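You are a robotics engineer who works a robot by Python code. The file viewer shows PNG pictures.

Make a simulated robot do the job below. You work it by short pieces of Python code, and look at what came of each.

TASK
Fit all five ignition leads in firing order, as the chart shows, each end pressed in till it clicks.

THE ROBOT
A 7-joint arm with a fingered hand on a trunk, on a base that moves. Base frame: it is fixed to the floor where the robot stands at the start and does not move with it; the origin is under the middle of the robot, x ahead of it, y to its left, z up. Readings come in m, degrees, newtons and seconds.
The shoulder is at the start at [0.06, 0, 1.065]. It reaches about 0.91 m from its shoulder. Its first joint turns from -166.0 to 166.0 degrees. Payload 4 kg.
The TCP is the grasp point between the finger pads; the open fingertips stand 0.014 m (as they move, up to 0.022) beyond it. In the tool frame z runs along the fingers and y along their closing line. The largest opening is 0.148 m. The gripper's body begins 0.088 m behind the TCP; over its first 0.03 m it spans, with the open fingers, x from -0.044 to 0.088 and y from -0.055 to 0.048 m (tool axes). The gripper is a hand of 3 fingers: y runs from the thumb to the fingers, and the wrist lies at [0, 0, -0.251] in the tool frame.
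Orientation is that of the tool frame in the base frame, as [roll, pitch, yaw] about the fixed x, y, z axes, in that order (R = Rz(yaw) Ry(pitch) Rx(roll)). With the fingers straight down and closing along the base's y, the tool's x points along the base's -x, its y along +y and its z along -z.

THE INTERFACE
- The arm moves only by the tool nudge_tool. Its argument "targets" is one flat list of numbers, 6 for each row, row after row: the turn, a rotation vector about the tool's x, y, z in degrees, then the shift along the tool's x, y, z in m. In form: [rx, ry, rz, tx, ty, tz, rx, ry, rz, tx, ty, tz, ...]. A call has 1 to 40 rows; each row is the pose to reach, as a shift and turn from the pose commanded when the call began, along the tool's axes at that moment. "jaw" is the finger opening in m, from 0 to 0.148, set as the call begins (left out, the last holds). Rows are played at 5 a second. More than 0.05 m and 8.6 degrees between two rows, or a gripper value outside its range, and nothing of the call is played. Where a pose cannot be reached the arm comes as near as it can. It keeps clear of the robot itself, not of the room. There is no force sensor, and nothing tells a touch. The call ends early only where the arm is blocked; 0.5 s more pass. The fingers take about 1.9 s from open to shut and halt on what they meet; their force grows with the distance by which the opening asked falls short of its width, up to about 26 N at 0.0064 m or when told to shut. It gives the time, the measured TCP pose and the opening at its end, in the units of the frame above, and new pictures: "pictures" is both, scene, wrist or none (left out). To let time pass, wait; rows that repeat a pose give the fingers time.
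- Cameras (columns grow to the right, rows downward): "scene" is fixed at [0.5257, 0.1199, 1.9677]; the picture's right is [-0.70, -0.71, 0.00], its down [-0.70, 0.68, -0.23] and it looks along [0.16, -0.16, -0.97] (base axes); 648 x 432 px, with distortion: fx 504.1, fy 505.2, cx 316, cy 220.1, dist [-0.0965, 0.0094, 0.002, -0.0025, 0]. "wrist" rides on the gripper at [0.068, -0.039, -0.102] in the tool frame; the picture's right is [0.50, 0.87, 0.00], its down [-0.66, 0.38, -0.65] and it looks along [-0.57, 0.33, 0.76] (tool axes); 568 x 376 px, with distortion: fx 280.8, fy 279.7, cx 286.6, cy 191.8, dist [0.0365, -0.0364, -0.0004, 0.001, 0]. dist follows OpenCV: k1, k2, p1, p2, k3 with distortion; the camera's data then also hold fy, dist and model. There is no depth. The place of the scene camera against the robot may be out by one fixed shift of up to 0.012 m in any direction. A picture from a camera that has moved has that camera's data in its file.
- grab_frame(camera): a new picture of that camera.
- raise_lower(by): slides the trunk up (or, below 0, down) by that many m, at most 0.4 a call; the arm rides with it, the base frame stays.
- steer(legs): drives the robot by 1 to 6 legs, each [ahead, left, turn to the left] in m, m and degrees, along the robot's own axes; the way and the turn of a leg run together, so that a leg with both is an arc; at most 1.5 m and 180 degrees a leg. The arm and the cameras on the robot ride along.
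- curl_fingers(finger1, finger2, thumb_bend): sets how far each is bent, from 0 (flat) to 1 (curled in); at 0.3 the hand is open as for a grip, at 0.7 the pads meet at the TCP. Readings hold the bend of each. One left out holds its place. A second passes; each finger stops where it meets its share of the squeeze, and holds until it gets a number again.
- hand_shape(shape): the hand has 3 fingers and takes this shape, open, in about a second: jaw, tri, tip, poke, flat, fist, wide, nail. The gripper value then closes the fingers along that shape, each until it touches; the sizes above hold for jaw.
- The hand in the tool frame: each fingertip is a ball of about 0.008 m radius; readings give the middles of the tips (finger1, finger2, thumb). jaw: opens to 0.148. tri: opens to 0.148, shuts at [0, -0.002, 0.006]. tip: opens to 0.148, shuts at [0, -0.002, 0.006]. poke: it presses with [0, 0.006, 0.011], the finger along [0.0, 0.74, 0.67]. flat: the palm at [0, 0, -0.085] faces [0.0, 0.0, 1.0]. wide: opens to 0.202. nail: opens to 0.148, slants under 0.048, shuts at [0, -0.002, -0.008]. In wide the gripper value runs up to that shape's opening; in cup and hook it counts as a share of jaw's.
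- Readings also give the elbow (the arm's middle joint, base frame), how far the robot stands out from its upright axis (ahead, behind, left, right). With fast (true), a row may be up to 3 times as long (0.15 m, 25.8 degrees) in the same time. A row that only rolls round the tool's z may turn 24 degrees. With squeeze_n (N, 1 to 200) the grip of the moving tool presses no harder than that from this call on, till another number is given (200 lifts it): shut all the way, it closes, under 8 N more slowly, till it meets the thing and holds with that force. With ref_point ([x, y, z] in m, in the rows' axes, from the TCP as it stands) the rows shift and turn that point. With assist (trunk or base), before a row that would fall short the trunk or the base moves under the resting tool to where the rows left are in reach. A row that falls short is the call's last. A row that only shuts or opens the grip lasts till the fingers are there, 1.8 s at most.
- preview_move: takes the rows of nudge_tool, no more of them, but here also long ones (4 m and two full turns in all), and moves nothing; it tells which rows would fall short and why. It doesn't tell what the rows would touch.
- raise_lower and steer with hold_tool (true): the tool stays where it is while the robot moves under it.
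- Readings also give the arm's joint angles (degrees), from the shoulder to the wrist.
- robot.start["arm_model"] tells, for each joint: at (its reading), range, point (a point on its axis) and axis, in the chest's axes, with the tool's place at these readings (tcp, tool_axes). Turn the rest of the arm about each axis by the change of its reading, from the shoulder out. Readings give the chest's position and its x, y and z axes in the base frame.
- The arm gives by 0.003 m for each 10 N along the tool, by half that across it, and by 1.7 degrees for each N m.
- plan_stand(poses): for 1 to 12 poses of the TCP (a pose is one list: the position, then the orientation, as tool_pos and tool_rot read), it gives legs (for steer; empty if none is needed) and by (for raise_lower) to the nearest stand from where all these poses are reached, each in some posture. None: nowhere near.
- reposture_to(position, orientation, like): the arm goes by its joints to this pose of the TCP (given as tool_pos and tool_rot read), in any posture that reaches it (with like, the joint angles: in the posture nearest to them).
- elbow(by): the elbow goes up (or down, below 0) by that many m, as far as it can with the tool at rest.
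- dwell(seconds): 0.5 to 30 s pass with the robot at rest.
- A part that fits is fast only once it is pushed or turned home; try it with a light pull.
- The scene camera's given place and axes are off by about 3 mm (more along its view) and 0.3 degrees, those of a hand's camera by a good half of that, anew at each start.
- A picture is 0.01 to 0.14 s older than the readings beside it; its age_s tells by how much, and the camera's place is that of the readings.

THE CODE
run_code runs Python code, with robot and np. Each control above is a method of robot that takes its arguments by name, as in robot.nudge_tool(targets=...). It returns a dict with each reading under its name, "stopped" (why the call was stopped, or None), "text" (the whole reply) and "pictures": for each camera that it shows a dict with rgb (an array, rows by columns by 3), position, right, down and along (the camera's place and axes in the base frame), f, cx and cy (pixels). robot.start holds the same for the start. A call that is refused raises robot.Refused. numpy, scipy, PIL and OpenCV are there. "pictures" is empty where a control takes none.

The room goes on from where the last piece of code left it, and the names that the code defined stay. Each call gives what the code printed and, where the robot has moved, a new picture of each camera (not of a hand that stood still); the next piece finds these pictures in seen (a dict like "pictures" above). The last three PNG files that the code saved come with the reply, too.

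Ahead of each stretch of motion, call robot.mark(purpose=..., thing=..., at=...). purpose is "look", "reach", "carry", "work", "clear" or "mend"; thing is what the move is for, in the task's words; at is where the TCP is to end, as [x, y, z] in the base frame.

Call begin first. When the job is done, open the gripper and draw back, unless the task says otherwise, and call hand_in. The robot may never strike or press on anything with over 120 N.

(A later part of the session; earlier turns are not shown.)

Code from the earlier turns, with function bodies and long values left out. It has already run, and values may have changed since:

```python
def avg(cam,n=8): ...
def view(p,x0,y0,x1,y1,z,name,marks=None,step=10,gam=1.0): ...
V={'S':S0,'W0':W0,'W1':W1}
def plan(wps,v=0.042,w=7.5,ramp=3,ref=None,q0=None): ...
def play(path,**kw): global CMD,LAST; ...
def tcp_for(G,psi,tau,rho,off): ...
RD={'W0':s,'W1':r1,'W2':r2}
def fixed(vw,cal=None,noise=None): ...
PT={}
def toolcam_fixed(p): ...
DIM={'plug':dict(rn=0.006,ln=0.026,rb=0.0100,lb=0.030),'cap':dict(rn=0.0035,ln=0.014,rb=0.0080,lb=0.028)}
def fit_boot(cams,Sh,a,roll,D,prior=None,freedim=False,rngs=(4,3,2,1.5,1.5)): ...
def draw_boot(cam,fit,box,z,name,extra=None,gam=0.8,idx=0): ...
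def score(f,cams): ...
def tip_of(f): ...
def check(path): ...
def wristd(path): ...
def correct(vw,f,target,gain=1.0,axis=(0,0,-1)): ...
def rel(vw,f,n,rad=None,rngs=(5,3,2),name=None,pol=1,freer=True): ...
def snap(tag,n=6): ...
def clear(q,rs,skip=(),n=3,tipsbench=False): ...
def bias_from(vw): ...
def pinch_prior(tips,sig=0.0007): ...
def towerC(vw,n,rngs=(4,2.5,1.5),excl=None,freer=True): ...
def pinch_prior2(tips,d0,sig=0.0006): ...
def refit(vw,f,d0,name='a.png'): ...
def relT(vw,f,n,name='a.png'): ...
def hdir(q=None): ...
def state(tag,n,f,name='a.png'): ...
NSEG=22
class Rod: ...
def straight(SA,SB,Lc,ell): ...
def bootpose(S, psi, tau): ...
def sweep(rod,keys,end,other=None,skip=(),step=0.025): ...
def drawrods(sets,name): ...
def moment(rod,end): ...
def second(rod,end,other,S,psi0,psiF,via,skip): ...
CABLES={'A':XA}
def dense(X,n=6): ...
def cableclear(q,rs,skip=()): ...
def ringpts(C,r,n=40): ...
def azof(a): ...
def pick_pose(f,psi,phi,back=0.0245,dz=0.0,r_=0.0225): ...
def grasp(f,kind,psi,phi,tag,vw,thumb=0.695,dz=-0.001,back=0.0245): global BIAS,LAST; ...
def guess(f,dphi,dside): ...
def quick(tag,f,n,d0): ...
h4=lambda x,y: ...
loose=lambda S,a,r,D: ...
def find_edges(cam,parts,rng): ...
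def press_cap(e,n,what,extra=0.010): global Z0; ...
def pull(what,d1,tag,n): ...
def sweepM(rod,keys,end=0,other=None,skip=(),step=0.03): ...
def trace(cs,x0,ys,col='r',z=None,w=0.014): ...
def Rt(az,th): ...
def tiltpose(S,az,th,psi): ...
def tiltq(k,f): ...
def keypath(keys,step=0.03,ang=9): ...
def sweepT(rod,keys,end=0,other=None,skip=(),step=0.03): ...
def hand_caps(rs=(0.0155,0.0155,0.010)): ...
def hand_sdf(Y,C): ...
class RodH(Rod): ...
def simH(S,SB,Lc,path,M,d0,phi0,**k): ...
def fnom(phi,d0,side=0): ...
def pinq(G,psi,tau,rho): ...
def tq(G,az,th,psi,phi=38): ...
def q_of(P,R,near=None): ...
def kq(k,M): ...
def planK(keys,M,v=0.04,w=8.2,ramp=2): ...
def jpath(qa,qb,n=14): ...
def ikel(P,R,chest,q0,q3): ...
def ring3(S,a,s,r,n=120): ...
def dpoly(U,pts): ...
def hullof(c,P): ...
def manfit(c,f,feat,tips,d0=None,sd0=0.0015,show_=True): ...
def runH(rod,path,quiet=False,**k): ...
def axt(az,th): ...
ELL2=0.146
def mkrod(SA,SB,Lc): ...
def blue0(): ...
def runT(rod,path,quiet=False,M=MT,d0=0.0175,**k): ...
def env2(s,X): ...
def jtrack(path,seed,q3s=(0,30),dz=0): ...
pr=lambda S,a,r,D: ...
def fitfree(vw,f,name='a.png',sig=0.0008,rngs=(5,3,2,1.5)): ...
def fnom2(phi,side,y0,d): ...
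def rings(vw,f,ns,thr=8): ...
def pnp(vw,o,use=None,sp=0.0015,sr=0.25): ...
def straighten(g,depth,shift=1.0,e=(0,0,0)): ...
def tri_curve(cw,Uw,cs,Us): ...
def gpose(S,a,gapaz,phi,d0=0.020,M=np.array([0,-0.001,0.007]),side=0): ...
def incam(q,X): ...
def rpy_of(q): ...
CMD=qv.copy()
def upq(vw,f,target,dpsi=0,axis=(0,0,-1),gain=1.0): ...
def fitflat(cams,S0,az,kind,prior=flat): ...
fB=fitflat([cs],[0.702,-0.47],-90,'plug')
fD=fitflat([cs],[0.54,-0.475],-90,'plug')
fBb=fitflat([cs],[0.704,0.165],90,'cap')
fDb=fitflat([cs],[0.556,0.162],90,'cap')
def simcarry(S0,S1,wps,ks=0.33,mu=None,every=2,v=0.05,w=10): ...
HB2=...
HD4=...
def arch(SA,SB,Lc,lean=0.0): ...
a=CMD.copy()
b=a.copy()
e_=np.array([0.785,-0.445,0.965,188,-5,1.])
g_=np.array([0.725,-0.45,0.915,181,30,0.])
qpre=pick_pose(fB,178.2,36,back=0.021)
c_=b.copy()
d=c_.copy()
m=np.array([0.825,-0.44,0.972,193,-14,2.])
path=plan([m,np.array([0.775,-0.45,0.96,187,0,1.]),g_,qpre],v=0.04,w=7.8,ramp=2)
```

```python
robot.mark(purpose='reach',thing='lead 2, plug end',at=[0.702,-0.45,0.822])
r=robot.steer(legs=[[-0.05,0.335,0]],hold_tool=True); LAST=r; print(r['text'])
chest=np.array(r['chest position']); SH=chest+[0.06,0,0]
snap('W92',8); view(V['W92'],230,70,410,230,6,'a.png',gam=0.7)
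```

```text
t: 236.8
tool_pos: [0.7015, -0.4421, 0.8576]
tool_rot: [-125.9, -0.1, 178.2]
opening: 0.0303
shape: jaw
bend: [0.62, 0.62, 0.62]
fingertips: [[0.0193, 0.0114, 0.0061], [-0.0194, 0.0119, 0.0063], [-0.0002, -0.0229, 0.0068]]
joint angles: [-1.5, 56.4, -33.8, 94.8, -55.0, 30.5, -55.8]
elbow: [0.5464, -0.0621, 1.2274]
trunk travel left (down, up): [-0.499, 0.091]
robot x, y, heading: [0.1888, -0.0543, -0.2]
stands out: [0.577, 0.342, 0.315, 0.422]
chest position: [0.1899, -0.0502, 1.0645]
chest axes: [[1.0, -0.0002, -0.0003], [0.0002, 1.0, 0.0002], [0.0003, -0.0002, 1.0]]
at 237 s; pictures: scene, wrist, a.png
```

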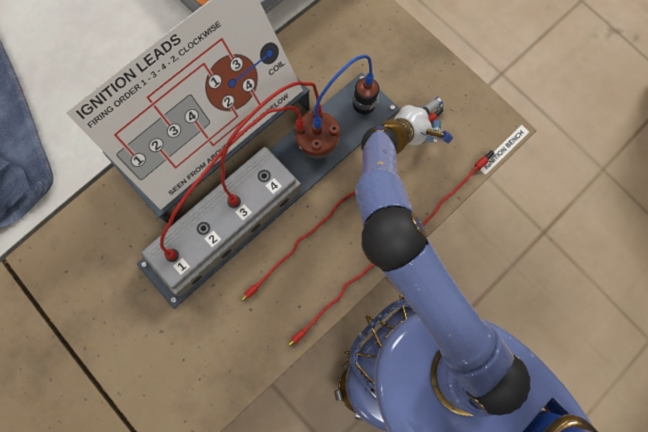

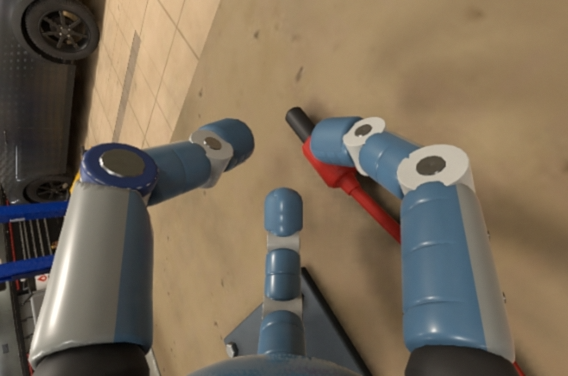

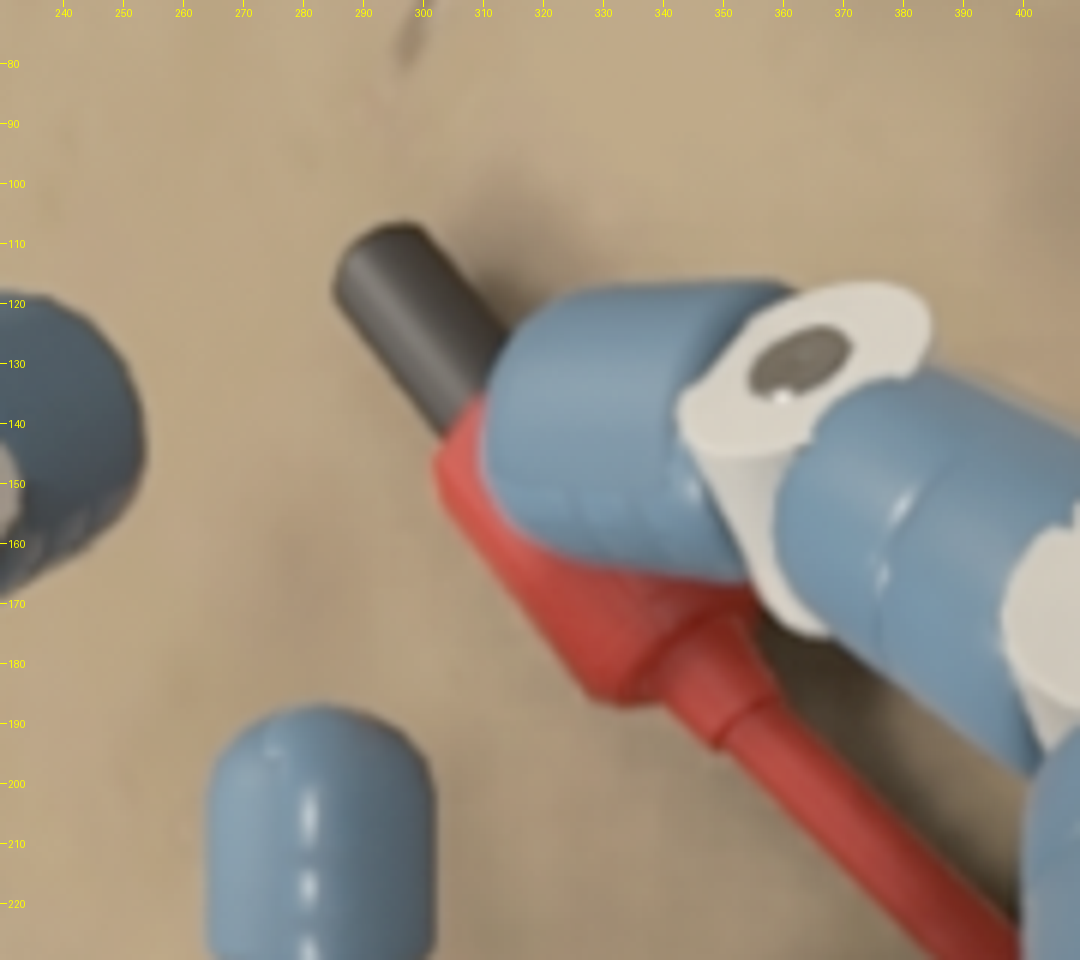

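```python
c=fixed('W92'); fB2=fitflat([c],fB[0],-91.8,'plug'); draw_boot(c,fB2,(260,90,380,210),8,'a.png',gam=0.7)
BIAS=bias_from('W92'); print(BIAS,(fB2[0]-fB[0])*1000)
psiB=np.degrees(np.arctan2(fB2[1][1],fB2[1][0]))-90+360
g=pick_pose(fB2,psiB,36,back=0.021,dz=-0.0023); print(g)
fN=(np.array([0,0.008,0.008])+0.0225*fnom(54,0,6)[1],fnom(54,0,6)[1],0,DIM['plug'])
qe=tcp_for(PT['p2']+[0,0,0.014]-BIAS,68,-46,4,tip_of(fN)); print(qe)
wps=[[0.70,-0.42,0.87,174,40,0],[0.688,-0.29,0.95,158,0,0],[0.675,-0.12,0.98,125,-25,0],[0.69,0.03,0.98,92,-31,0],[0.755,0.125,0.975,72,-37,0],qe]
carry=plan(wps,q0=g,v=0.047,w=8.3,ramp=2); print(len(carry))
for q in carry[::2]: print(np.round(q,3),clear(q,(0.018,)*3,n=1),cableclear(q,(0.018,)*3)[0])
print(wristd(carry))
check([g]+list(carry)); jtrack(carry,LAST['joint angles'],q3s=(-30,0))
```

```text
plug score 64 [ 0.7011 -0.4689  0.8103] az -91.9 slope -0.4 roll -1
[-0.0001 -0.0017 -0.0013] [-1.0753 -0.7922 -0.0083]
[  0.7018  -0.4479   0.8213 178.0791  54.       0.    ]
[  0.8582   0.1341   0.9618  68.     -46.       4.    ]
22
[  0.701  -0.441   0.837 176.999  50.003   0.   ] [(30.9, 'bench', 'f12')] (96.2, 'blue', 'wrist')
[  0.699  -0.406   0.885 172.125  34.176   0.   ] [(60.7, 'coilb', 'f21')] (85.0, 'blue', 'wrist')
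[  0.695  -0.36    0.919 166.917  18.455   0.   ] [(83.5, 'coilb', 'f21')] (90.8, 'blue', 'f21')
[  0.689  -0.305   0.945 160.136   3.367   0.   ] [(107.5, 't4', 'f21')] (105.3, 'blue', 'palm')
[  0.683  -0.241   0.963 149.75   -9.461   0.   ] [(108.9, 't4', 'f20')] (110.2, 'blue', 'f21')
[  0.677  -0.176   0.976 136.664 -19.564   0.   ] [(123.7, 'dist', 'f20')] (121.0, 'blue', 'f21')
[  0.675  -0.103   0.98  121.468 -25.958   0.   ] [(128.6, 'cover', 'f20')] (151.9, 'blue', 'f21')
[  0.681  -0.029   0.98  105.144 -28.72    0.   ] [(126.2, 'cover', 'f20')] (168.4, 'C', 'f10')
[  0.694   0.045   0.98   88.86  -31.699   0.   ] [(121.3, 'cover', 'f20')] (143.0, 'C', 'f10')
[  0.744   0.12    0.976  73.407 -36.011   0.   ] [(85.1, 'cover', 'f10')] (97.9, 'A', 'f11')
[  0.835   0.134   0.965  68.191 -43.999   2.885] [(41.2, 'cover', 'th0')] (9.8, 'A', 'f11')
[0.507 0.51  0.516 0.522 0.526 0.527 0.522 0.511 0.493 0.469 0.44  0.408 0.377 0.355 0.343 0.341 0.352 0.383 0.427 0.467 0.505 0.522]
23 every row is in reach
q3 -30 max q4 131.0 err 0.0 
 q1 [  2.   4.   6.   8.   6.   2.  -9. -27. -46. -56. -52.] 
 q5 [-52. -19.   2.  16.  27.  36.  41.  30. -22. -35. -36.] 
 q6 [30. 38. 50. 60. 61. 54. 39. 21. 16. 27. 31.] 
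 q7 [ -59.  -92. -107. -111. -106.  -98.  -82.  -43.   38.   75.   81.]
q3 0 max q4 131.0 err 0.0 
 q1 [ 23.  25.  27.  28.  29.  27.  18.   2. -17. -31. -31.] 
 q5 [-78. -48. -23.  -4.  11.  25.  35.  24. -34. -53. -61.] 
 q6 [47. 47. 53. 59. 58. 50. 36. 20. 18. 33. 41.] 
 q7 [-47. -73. -90. -97. -95. -89. -76. -38.  48.  89.  96.]
at 237 s; pictures: scene, wrist, a.png
```

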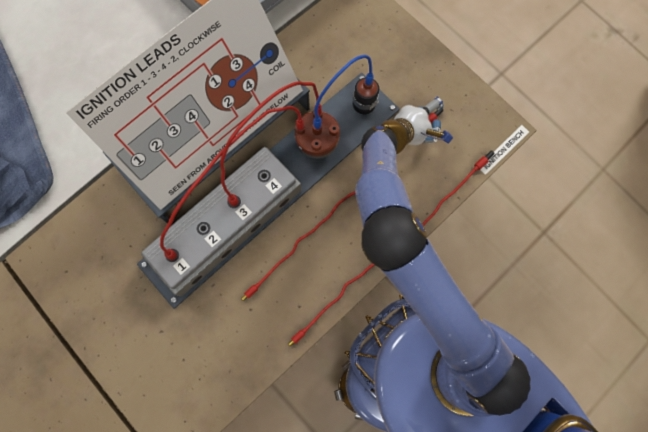

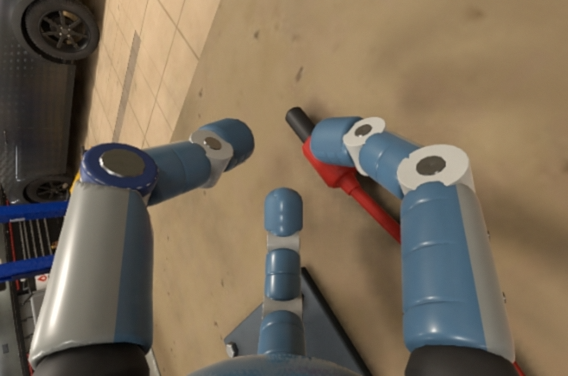

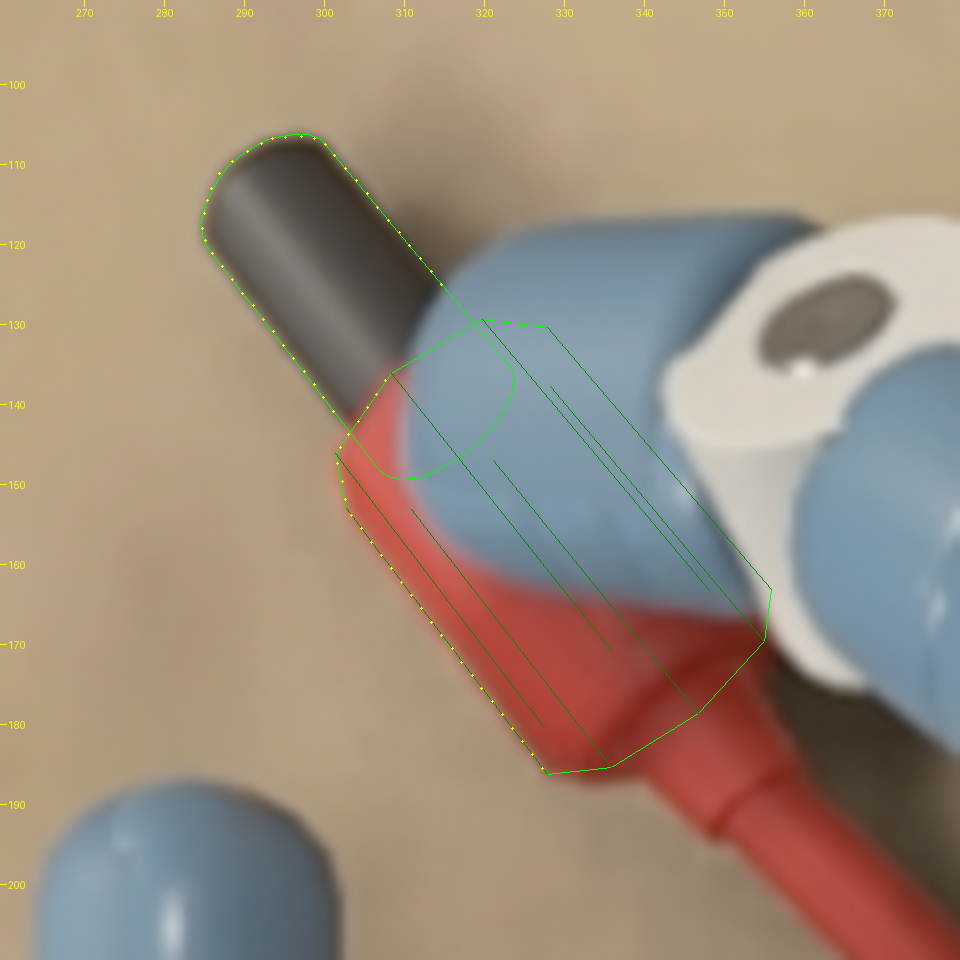

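```python
for ps in (68,78,88):
    for ta,h in ((-55,0.024+0.022),(-55,0.013+0.022),(-33,0.022)):
        q=pinq(PT['p2']+[0,0,h],ps,ta,5); print(ps,ta,h,clear(q,(0.0175,0.0175,0.010),n=2),cableclear(q,(0.0175,0.0175,0.010))[:2])
robot.mark(purpose='reach',thing='lead 2, plug end',at=list(g[:3]))
f93=grasp(fB2,'plug',psiB,36,'W93','W92',thumb=0.69,dz=-0.0023,back=0.0205)
f93=fitfree('W93',f93,name='a.png')
```

```text
68 -55 0.046 [(18.4, 'cover', 'th1'), (38.4, 'boot p1', 'f11')] [(8.9, 'A', 'f11'), (55.9, 'C', 'f20')]
68 -55 0.034999999999999996 [(7.4, 'cover', 'th1'), (30.9, 'boot p1', 'f11')] [(12.8, 'A', 'f11'), (55.8, 'C', 'f20')]
68 -33 0.022 [(4.9, 'cover', 'th0'), (30.8, 'boot p1', 'f11')] [(12.0, 'A', 'f12'), (45.6, 'C', 'f21')]
78 -55 0.046 [(18.4, 'cover', 'th1'), (41.4, 'boot p1', 'f11')] [(16.4, 'A', 'f11'), (50.7, 'C', 'f21')]
78 -55 0.034999999999999996 [(7.4, 'cover', 'th1'), (35.1, 'boot p1', 'f11')] [(20.0, 'A', 'f11'), (49.9, 'C', 'f21')]
78 -33 0.022 [(4.9, 'cover', 'th0'), (30.3, 'boot p1', 'f11')] [(17.1, 'A', 'f12'), (39.9, 'C', 'f21')]
88 -55 0.046 [(18.4, 'cover', 'th1'), (45.5, 'boot p1', 'f11')] [(25.3, 'A', 'f11'), (43.2, 'C', 'f21')]
88 -55 0.034999999999999996 [(7.4, 'cover', 'th1'), (38.5, 'head', 'th1')] [(28.8, 'A', 'f11'), (42.4, 'C', 'f21')]
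88 -33 0.022 [(4.9, 'cover', 'th0'), (32.5, 'boot p1', 'f11')] [(20.1, 'A', 'f11'), (35.5, 'C', 'f21')]
t 237.9 stopped None pos [ 0.7021 -0.45    0.8203] err mm [ 0.3 -1.6 -1. ] rot err [-0.19  0.21  0.12] open 0.029 bend [0.62, 0.62, 0.62] 
 tips [[0.0204, 0.011, 0.0062], [-0.0205, 0.0109, 0.0058], [-0.0005, -0.0219, 0.006]] 
 q [-0.9, 62.1, -34.1, 92.6, -55.5, 28.3, -52.1] chest [0.1897, -0.05, 1.0645]
t 239.0 stopped None pos [ 0.7021 -0.4495  0.8205] err mm [ 0.3 -1.1 -0.8] rot err [-0.2   0.01  0.22] open 0.0104 bend [0.63, 0.64, 0.69] 
 tips [[0.017, 0.008, 0.0089], [-0.0141, 0.0067, 0.01], [-0.0005, -0.0095, 0.006]] 
 q [-1.0, 62.0, -34.2, 92.7, -55.5, 28.1, -52.1] chest [0.1897, -0.0499, 1.0645]
score 65.6 shoulder [ 0.0029 -0.0043  0.025 ] axis [ 0.0354 -0.5828  0.8119] phi 35.7 side 2.0 roll 1.2 pinch->shoulder 19.4 off [ 0.8 -0.3 -0.3] sd [0.34 0.13 0.73 0.15 0.19]
score 66 phi 35.7 side 1.9 roll 2 d0 19.3 offset -0.6 contacts behind shoulder [19.6 18.9 12.3] radial [14.6 16.5 15.4] S [ 0.0031 -0.0043  0.0247] sd [0.36 0.14 0.78 0.15 0.2 ]
at 239 s; pictures: scene, wrist, a.png
```

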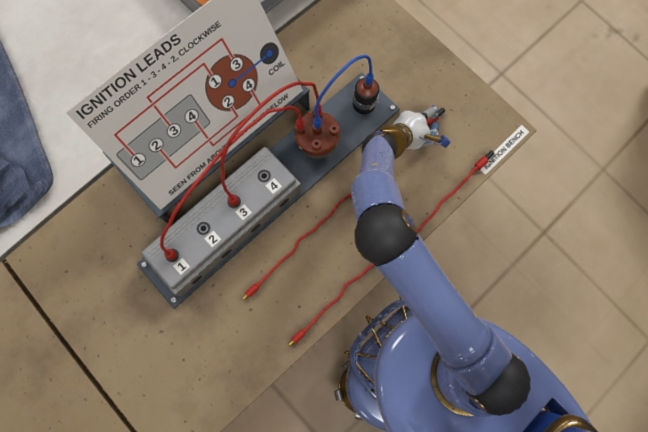

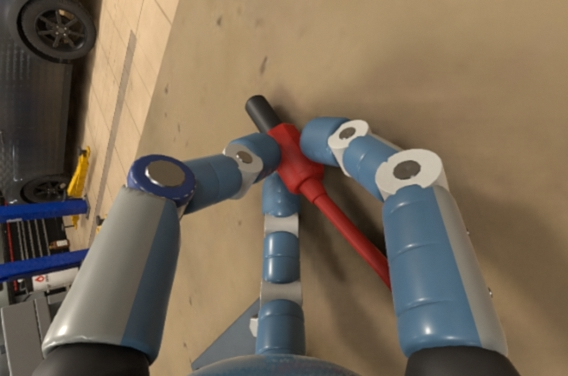

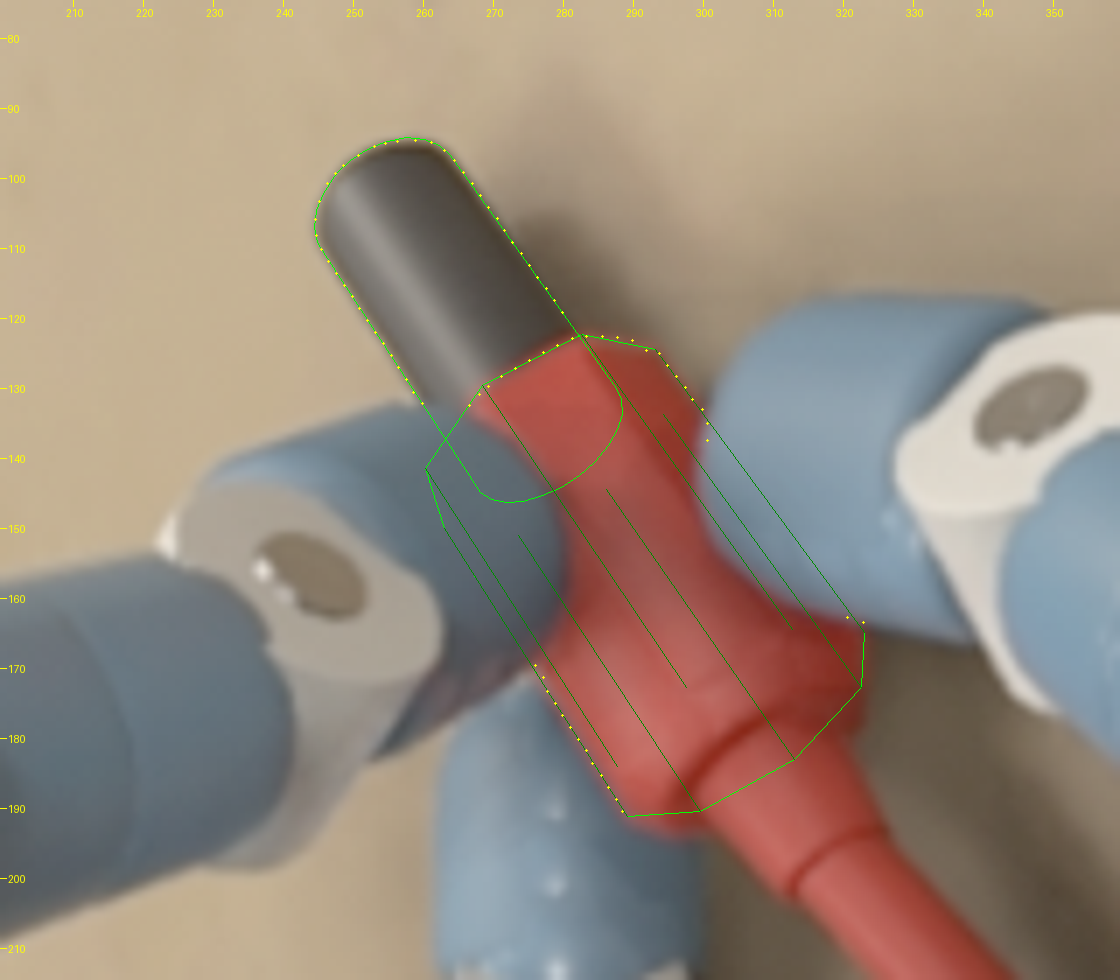

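```python
mid=np.array([0.69,0.04,0.98,92,-31,0.])
carry=plan([[0.701,-0.42,0.87,174,40,0],[0.688,-0.29,0.95,158,0,0],[0.675,-0.12,0.98,125,-25,0],mid],v=0.047,w=8.3,ramp=2)
robot.mark(purpose='carry',thing='lead 2, plug end',at=[0.858,0.134,0.96])
play(carry)
snap('W94',2); S94=avg('scene',2)
view(S94,120,90,460,380,3.5,'b.png',step=20)
view(V['W94'],0,0,568,376,2,'c.png',step=50,gam=0.7)
```

```text
t 243.2 stopped None pos [0.6906 0.0391 0.9769] err mm [ 0.6 -0.9 -3.1] rot err [-0.3  -0.11  0.2 ] open 0.0097 bend [0.62, 0.64, 0.69] 
 tips [[0.0169, 0.0096, 0.0084], [-0.0138, 0.0078, 0.0113], [-0.0002, -0.0063, 0.004]] 
 q [-8.8, 5.6, 6.9, 129.6, -28.6, 16.3, 38.8] chest [0.1896, -0.05, 1.0645]
at 243 s; pictures: scene, wrist, b.png, c.png
```

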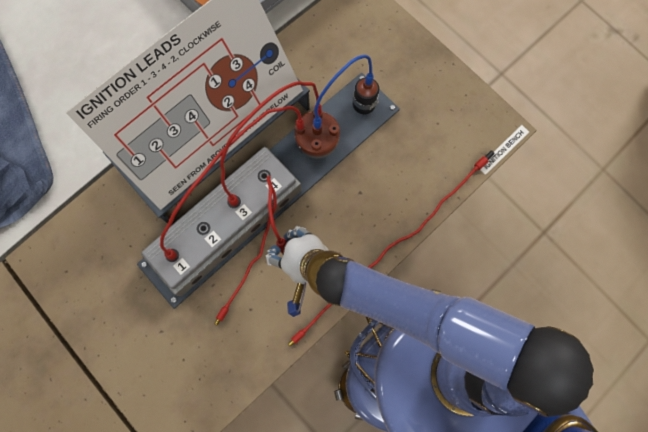

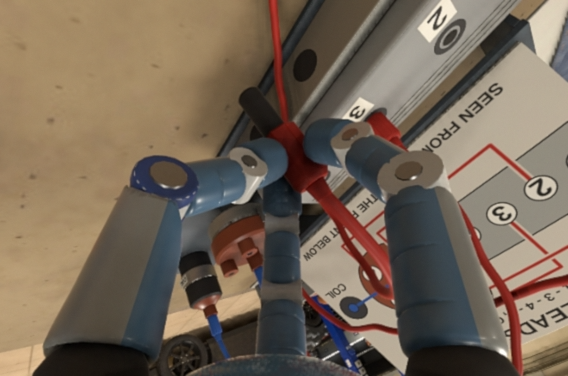

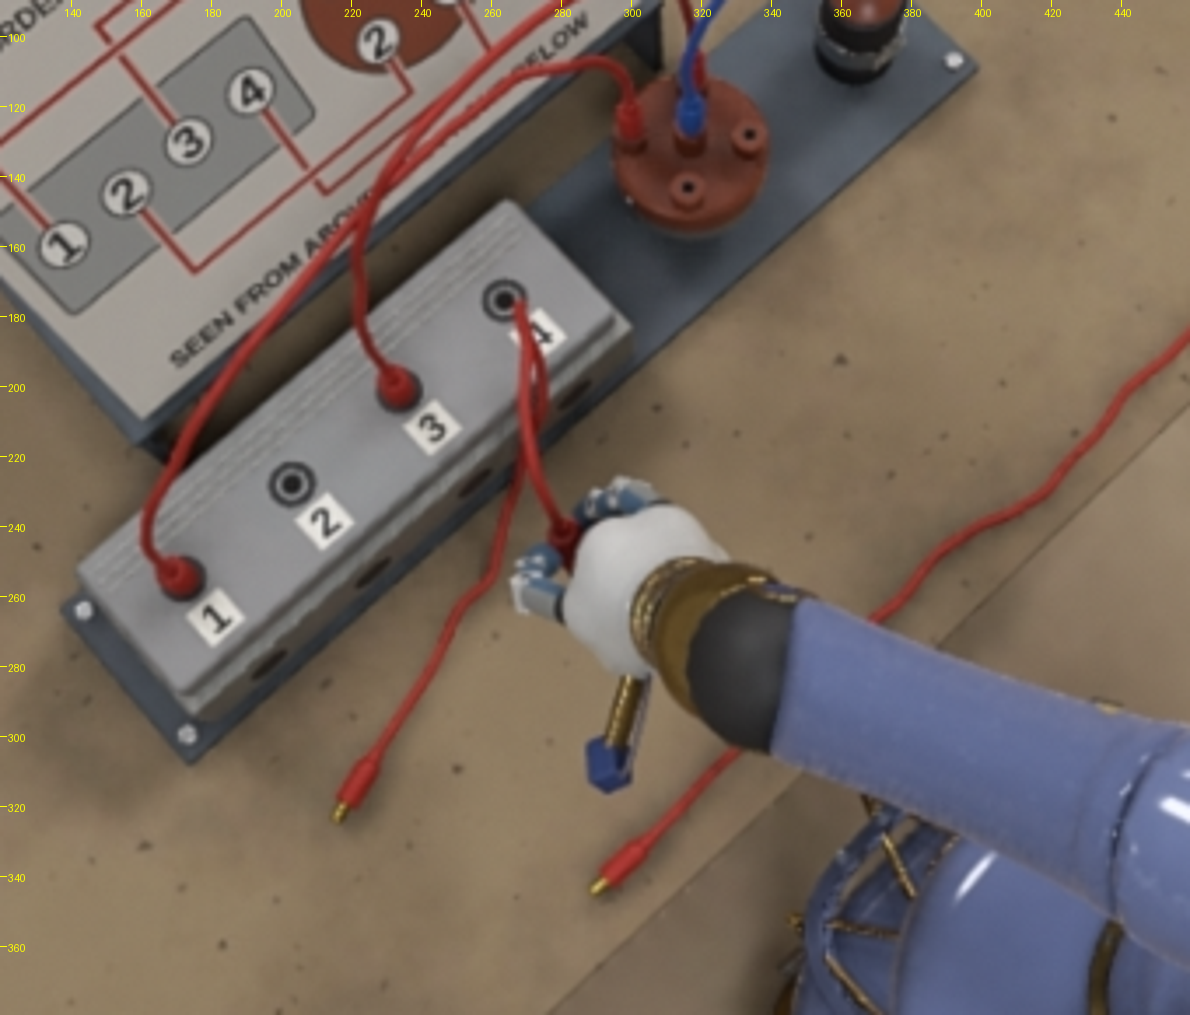

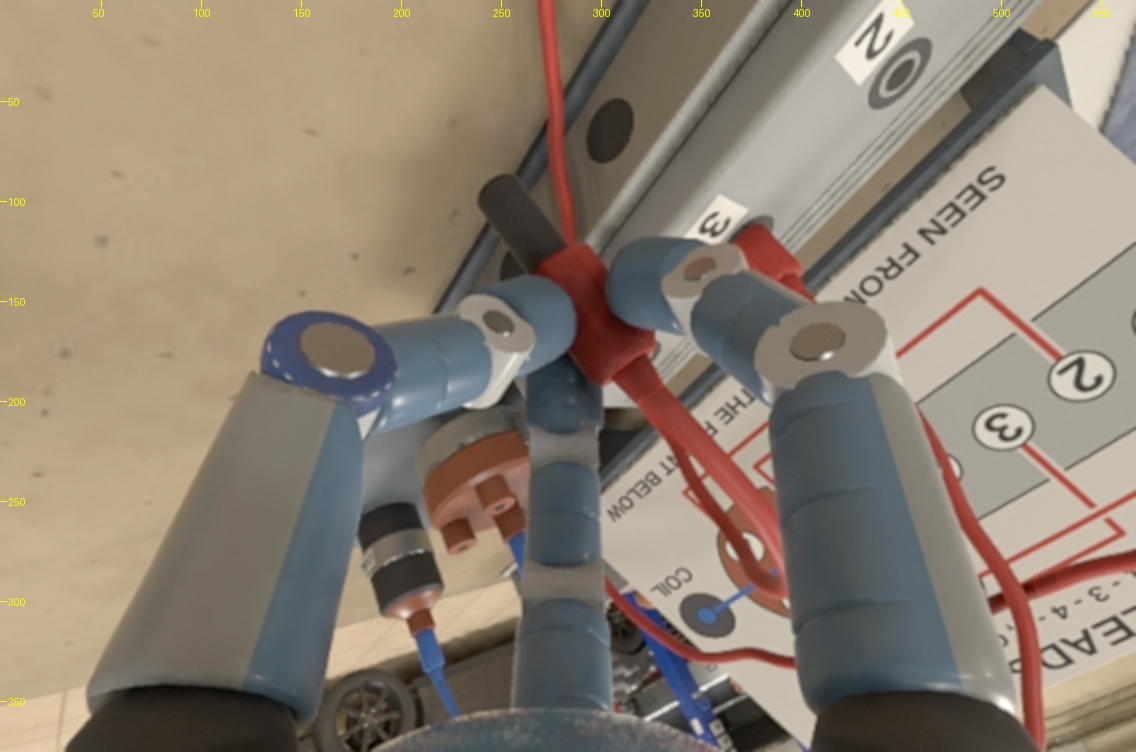

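```python
a_=fnom(47,0,6)[1]
f94=fitfree('W94',(np.array([0.002,0.009,0.010])+0.020*a_,a_,2,DIM['plug']),name=None)
ph=np.degrees(np.arctan2(-f94[1][1],f94[1][2])); ph=float(np.clip(ph+2,40,58))
fN=(np.array([0.001,0.0095,0.010])+0.020*fnom(ph,0,8)[1],fnom(ph,0,8)[1],0,DIM['plug'])
qe=tcp_for(PT['p2']+[0,0,0.016]-BIAS*0.5,76,-ph+5,6,tip_of(fN)); print(qe)
carry=plan([[0.755,0.122,0.978,78,-36,1],qe],v=0.04,w=7,ramp=2)
play(carry)
snap('W95',3); f95=fitfree('W95',(fN[0],fN[1],f94[2],fN[3]),name='a.png')
tp,ax,C,C2=rel('W95',f95,'p2',name='b.png')
view(avg('scene',2),120,110,360,350,4.5,'c.png',step=20)
```

```text
score 61 phi 49.6 side 8.2 roll 1 d0 20.3 offset 1.9 contacts behind shoulder [19.7 20.9 13. ] radial [15.6 15.6 16.3] S [ 0.0045 -0.0053  0.0243] sd [0.34 0.13 0.79 0.17 0.27]
[  0.8529   0.133    0.9612  76.     -46.5981   6.    ]
t 245.1 stopped None pos [0.852  0.1326 0.9588] err mm [-0.9 -0.4 -2.4] rot err [ 0.12  0.07 -0.01] open 0.009 bend [0.62, 0.64, 0.69] 
 tips [[0.0169, 0.0104, 0.009], [-0.0141, 0.0069, 0.0112], [-0.0002, -0.0063, 0.004]] 
 q [-35.3, 36.3, -7.8, 94.9, -64.5, 32.9, 93.2] chest [0.1897, -0.0499, 1.0645]
score 26 phi 54.2 side 11.2 roll -25 d0 19.8 offset 1.5 contacts behind shoulder [18.8 20.8 11.7] radial [15.8 15.5 15.5] S [ 0.0051 -0.0063  0.0227] sd [0.47 0.15 0.98 0.28 0.42]
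p2 ring n 81 rad 15.01 tip-socket mm: by height [-1.5  3.9 15.2] by size [-0.3  2.6 13.8] by map [-1.2  3.1 15.2] axis [-0.1054  0.1225 -0.9869]
at 246 s; pictures: scene, wrist, a.png, b.png, c.png
```

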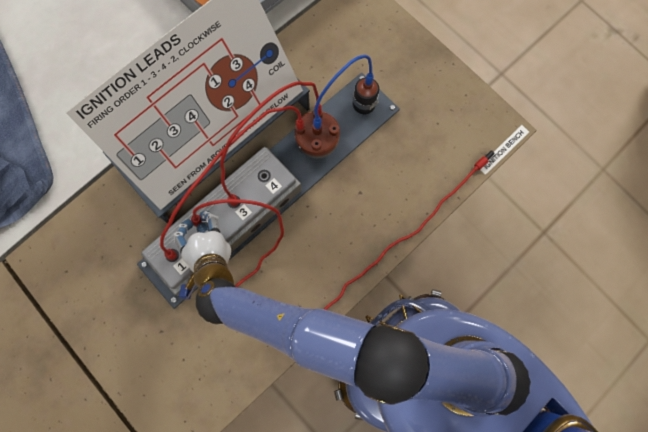

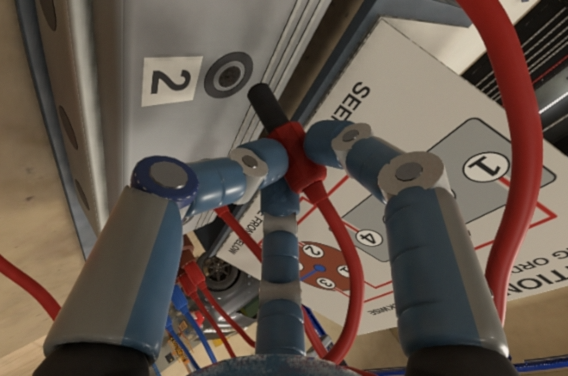

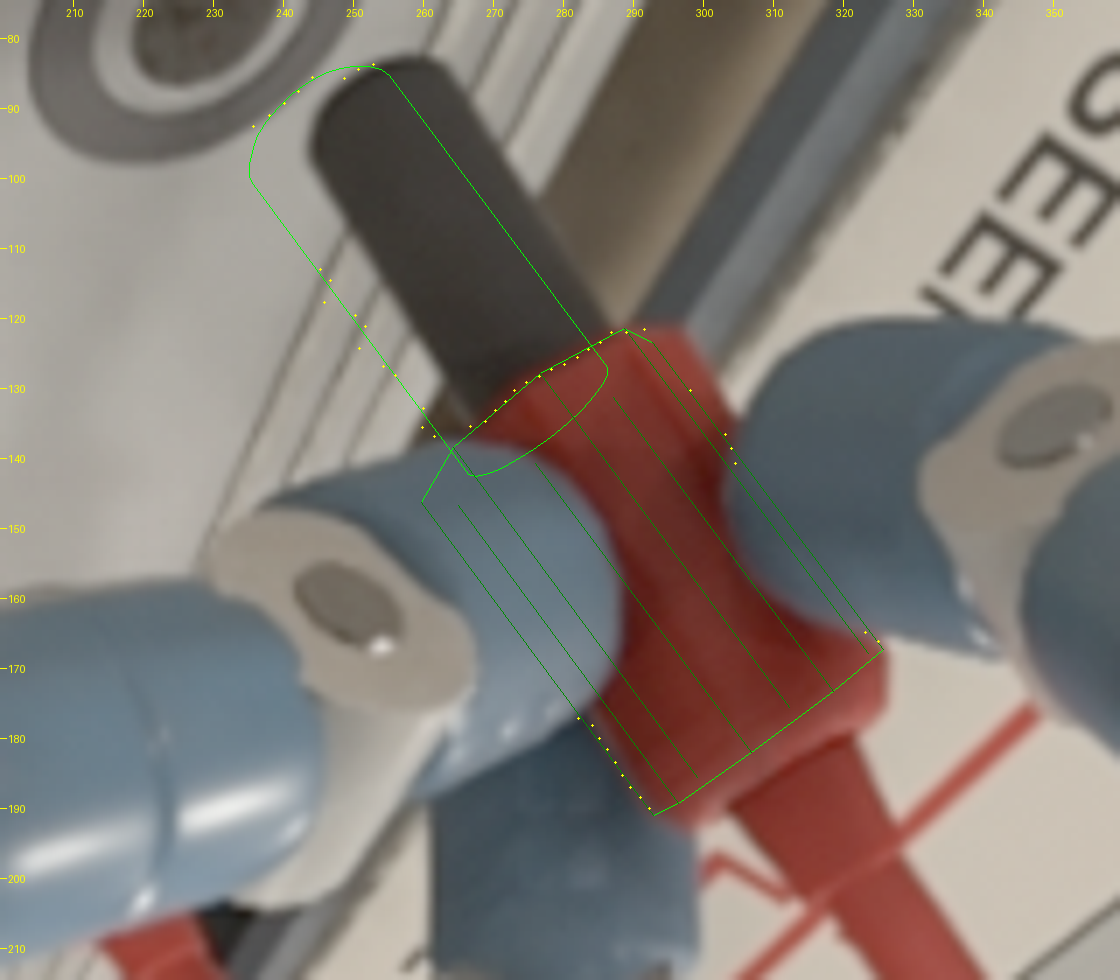

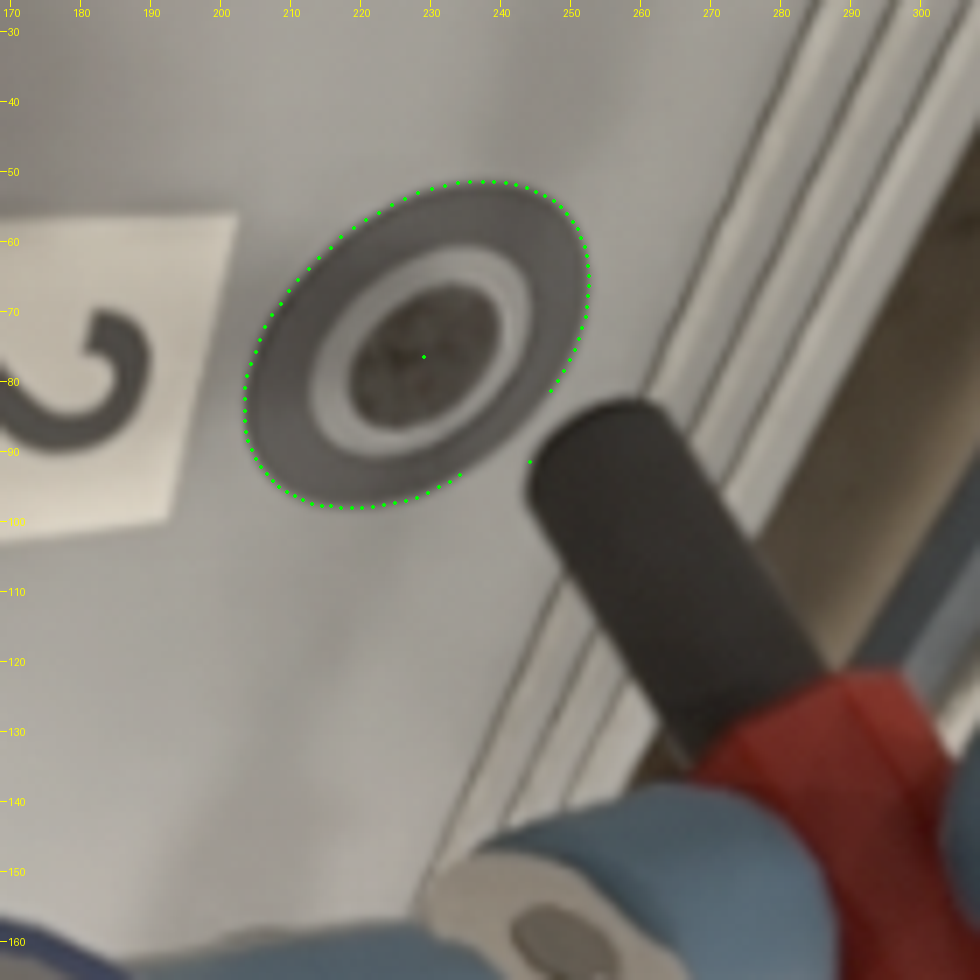

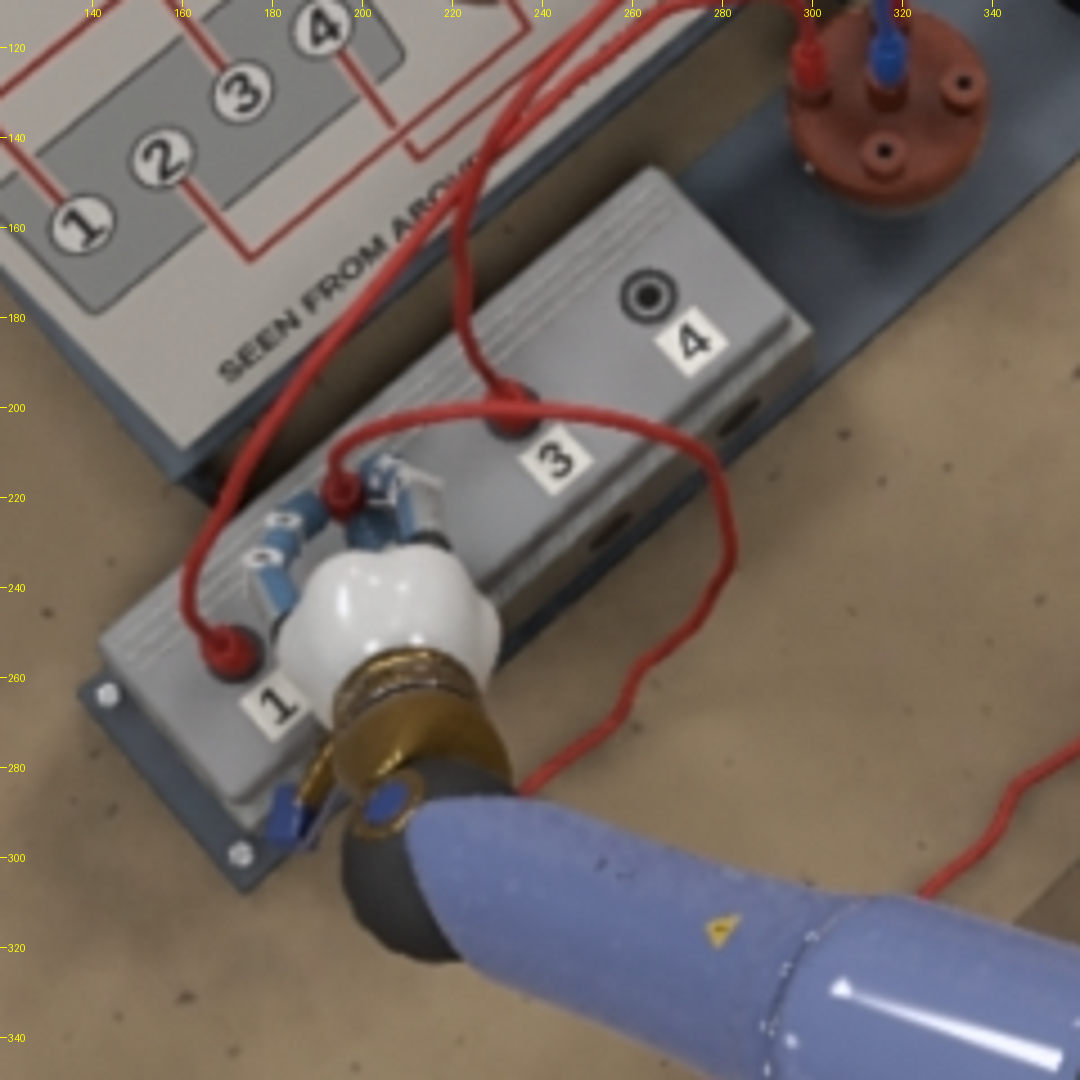

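```python
def multifit(vw,kind,phis,sides,d0=0.020,y0=0.009,z0=0.010,x0=0.0015,roll=0,name='a.png'):
    c=toolcam_fixed(V[vw]); t=np.array(RD[vw]['fingertips']); M=(t[0]+t[1])/2; best=None
    def pr(S,a,r,D):
        n=t[0]-t[1]; n/=np.linalg.norm(n); d=S-M; d=d-a*(d@a); return [(d@n-0.0002)/0.0008,r/15]
    for ph in phis:
        for sd in sides:
            a=fnom(ph,0,sd)[1]; e=np.cross(a,[1,0,0.]); e/=np.linalg.norm(e)
            try: f=fit_boot([c],M+e*0.0015+a*d0,a,roll,DIM[kind],prior=pr,rngs=(6,3,2))
            except Exception: continue
            sc=score(f,[c])
            if best is None or sc>best[0]: best=(sc,f)
    return fitfree(vw,best[1],name=name,rngs=(2,1.5))
f95=multifit('W95','plug',(40,47),(10,17))
tp,ax,C,C2=rel('W95',f95,'p2',name=None)
```

```text
score 75 phi 48.3 side 13.1 roll 2 d0 19.8 offset 1.8 contacts behind shoulder [18.3 21.3 13.2] radial [15.6 15.7 16.6] S [ 0.0059 -0.0046  0.0242] sd [0.31 0.13 0.73 0.17 0.28]
p2 ring n 90 rad 15.02 tip-socket mm: by height [ 3.8  4.3 15.1] by size [ 5.2  2.9 13.7] by map [ 4.2  3.5 15.1] axis [ 0.0005  0.1294 -0.9916]
at 246 s; pictures: a.png
```

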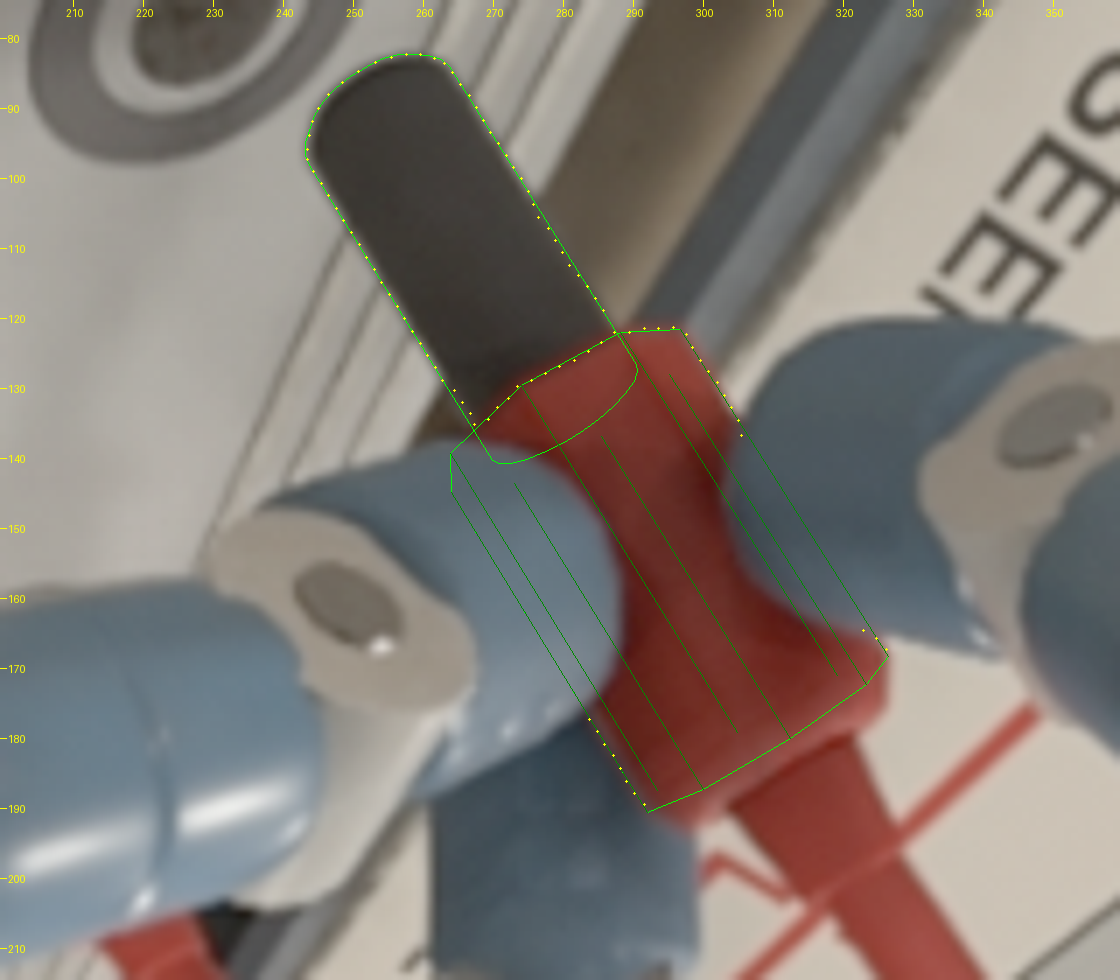

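```python
Cm=(C+C2)/2
q=correct('W95',f95,Cm+[0,0,0.0045],gain=1.0)
path=plan([q],v=0.007,w=3.5,ramp=1,ref=tip_of(f95)); print(len(path),q,clear(q,(0.018,0.016,0.008),n=2),cableclear(q,(0.018,0.016,0.008))[:1])
play(path)
snap('W96',3); f96=fitfree('W96',f95,name='a.png',rngs=(4,2,1.5))
tp,ax,C,C2=rel('W96',f96,'p2',name='b.png')
```

```text
3 [  0.8484   0.1356   0.9514  75.6966 -48.412   13.2154] [(33.0, 'cover', 'th0'), (40.4, 'boot p1', 'f11')] [(8.1, 'A', 'f11')]
t 247.3 stopped None pos [0.8485 0.1339 0.9492] err mm [ 0.1 -1.7 -2.2] rot err [-0.32 -0.11  0.35] open 0.009 bend [0.62, 0.64, 0.69] 
 tips [[0.0168, 0.0099, 0.0085], [-0.0137, 0.0058, 0.0103], [-0.0002, -0.0063, 0.004]] 
 q [-38.9, 39.5, -9.4, 93.4, -67.0, 38.6, 92.9] chest [0.1897, -0.0499, 1.0645]
score 81 phi 42.8 side 13.0 roll 3 d0 19.6 offset 1.8 contacts behind shoulder [18.2 21.  14.5] radial [14.9 16.  16.2] S [ 0.0064 -0.0037  0.0246] sd [0.3  0.13 0.72 0.16 0.25]
p2 ring n 75 rad 14.86 tip-socket mm: by height [ 5.2 -2.2  4.9] by size [ 5.5 -2.6  4.6] by map [ 5.5 -0.6  4.9] axis [ 0.0944 -0.0313 -0.995 ]
at 248 s; pictures: scene, wrist, a.png, b.png
```

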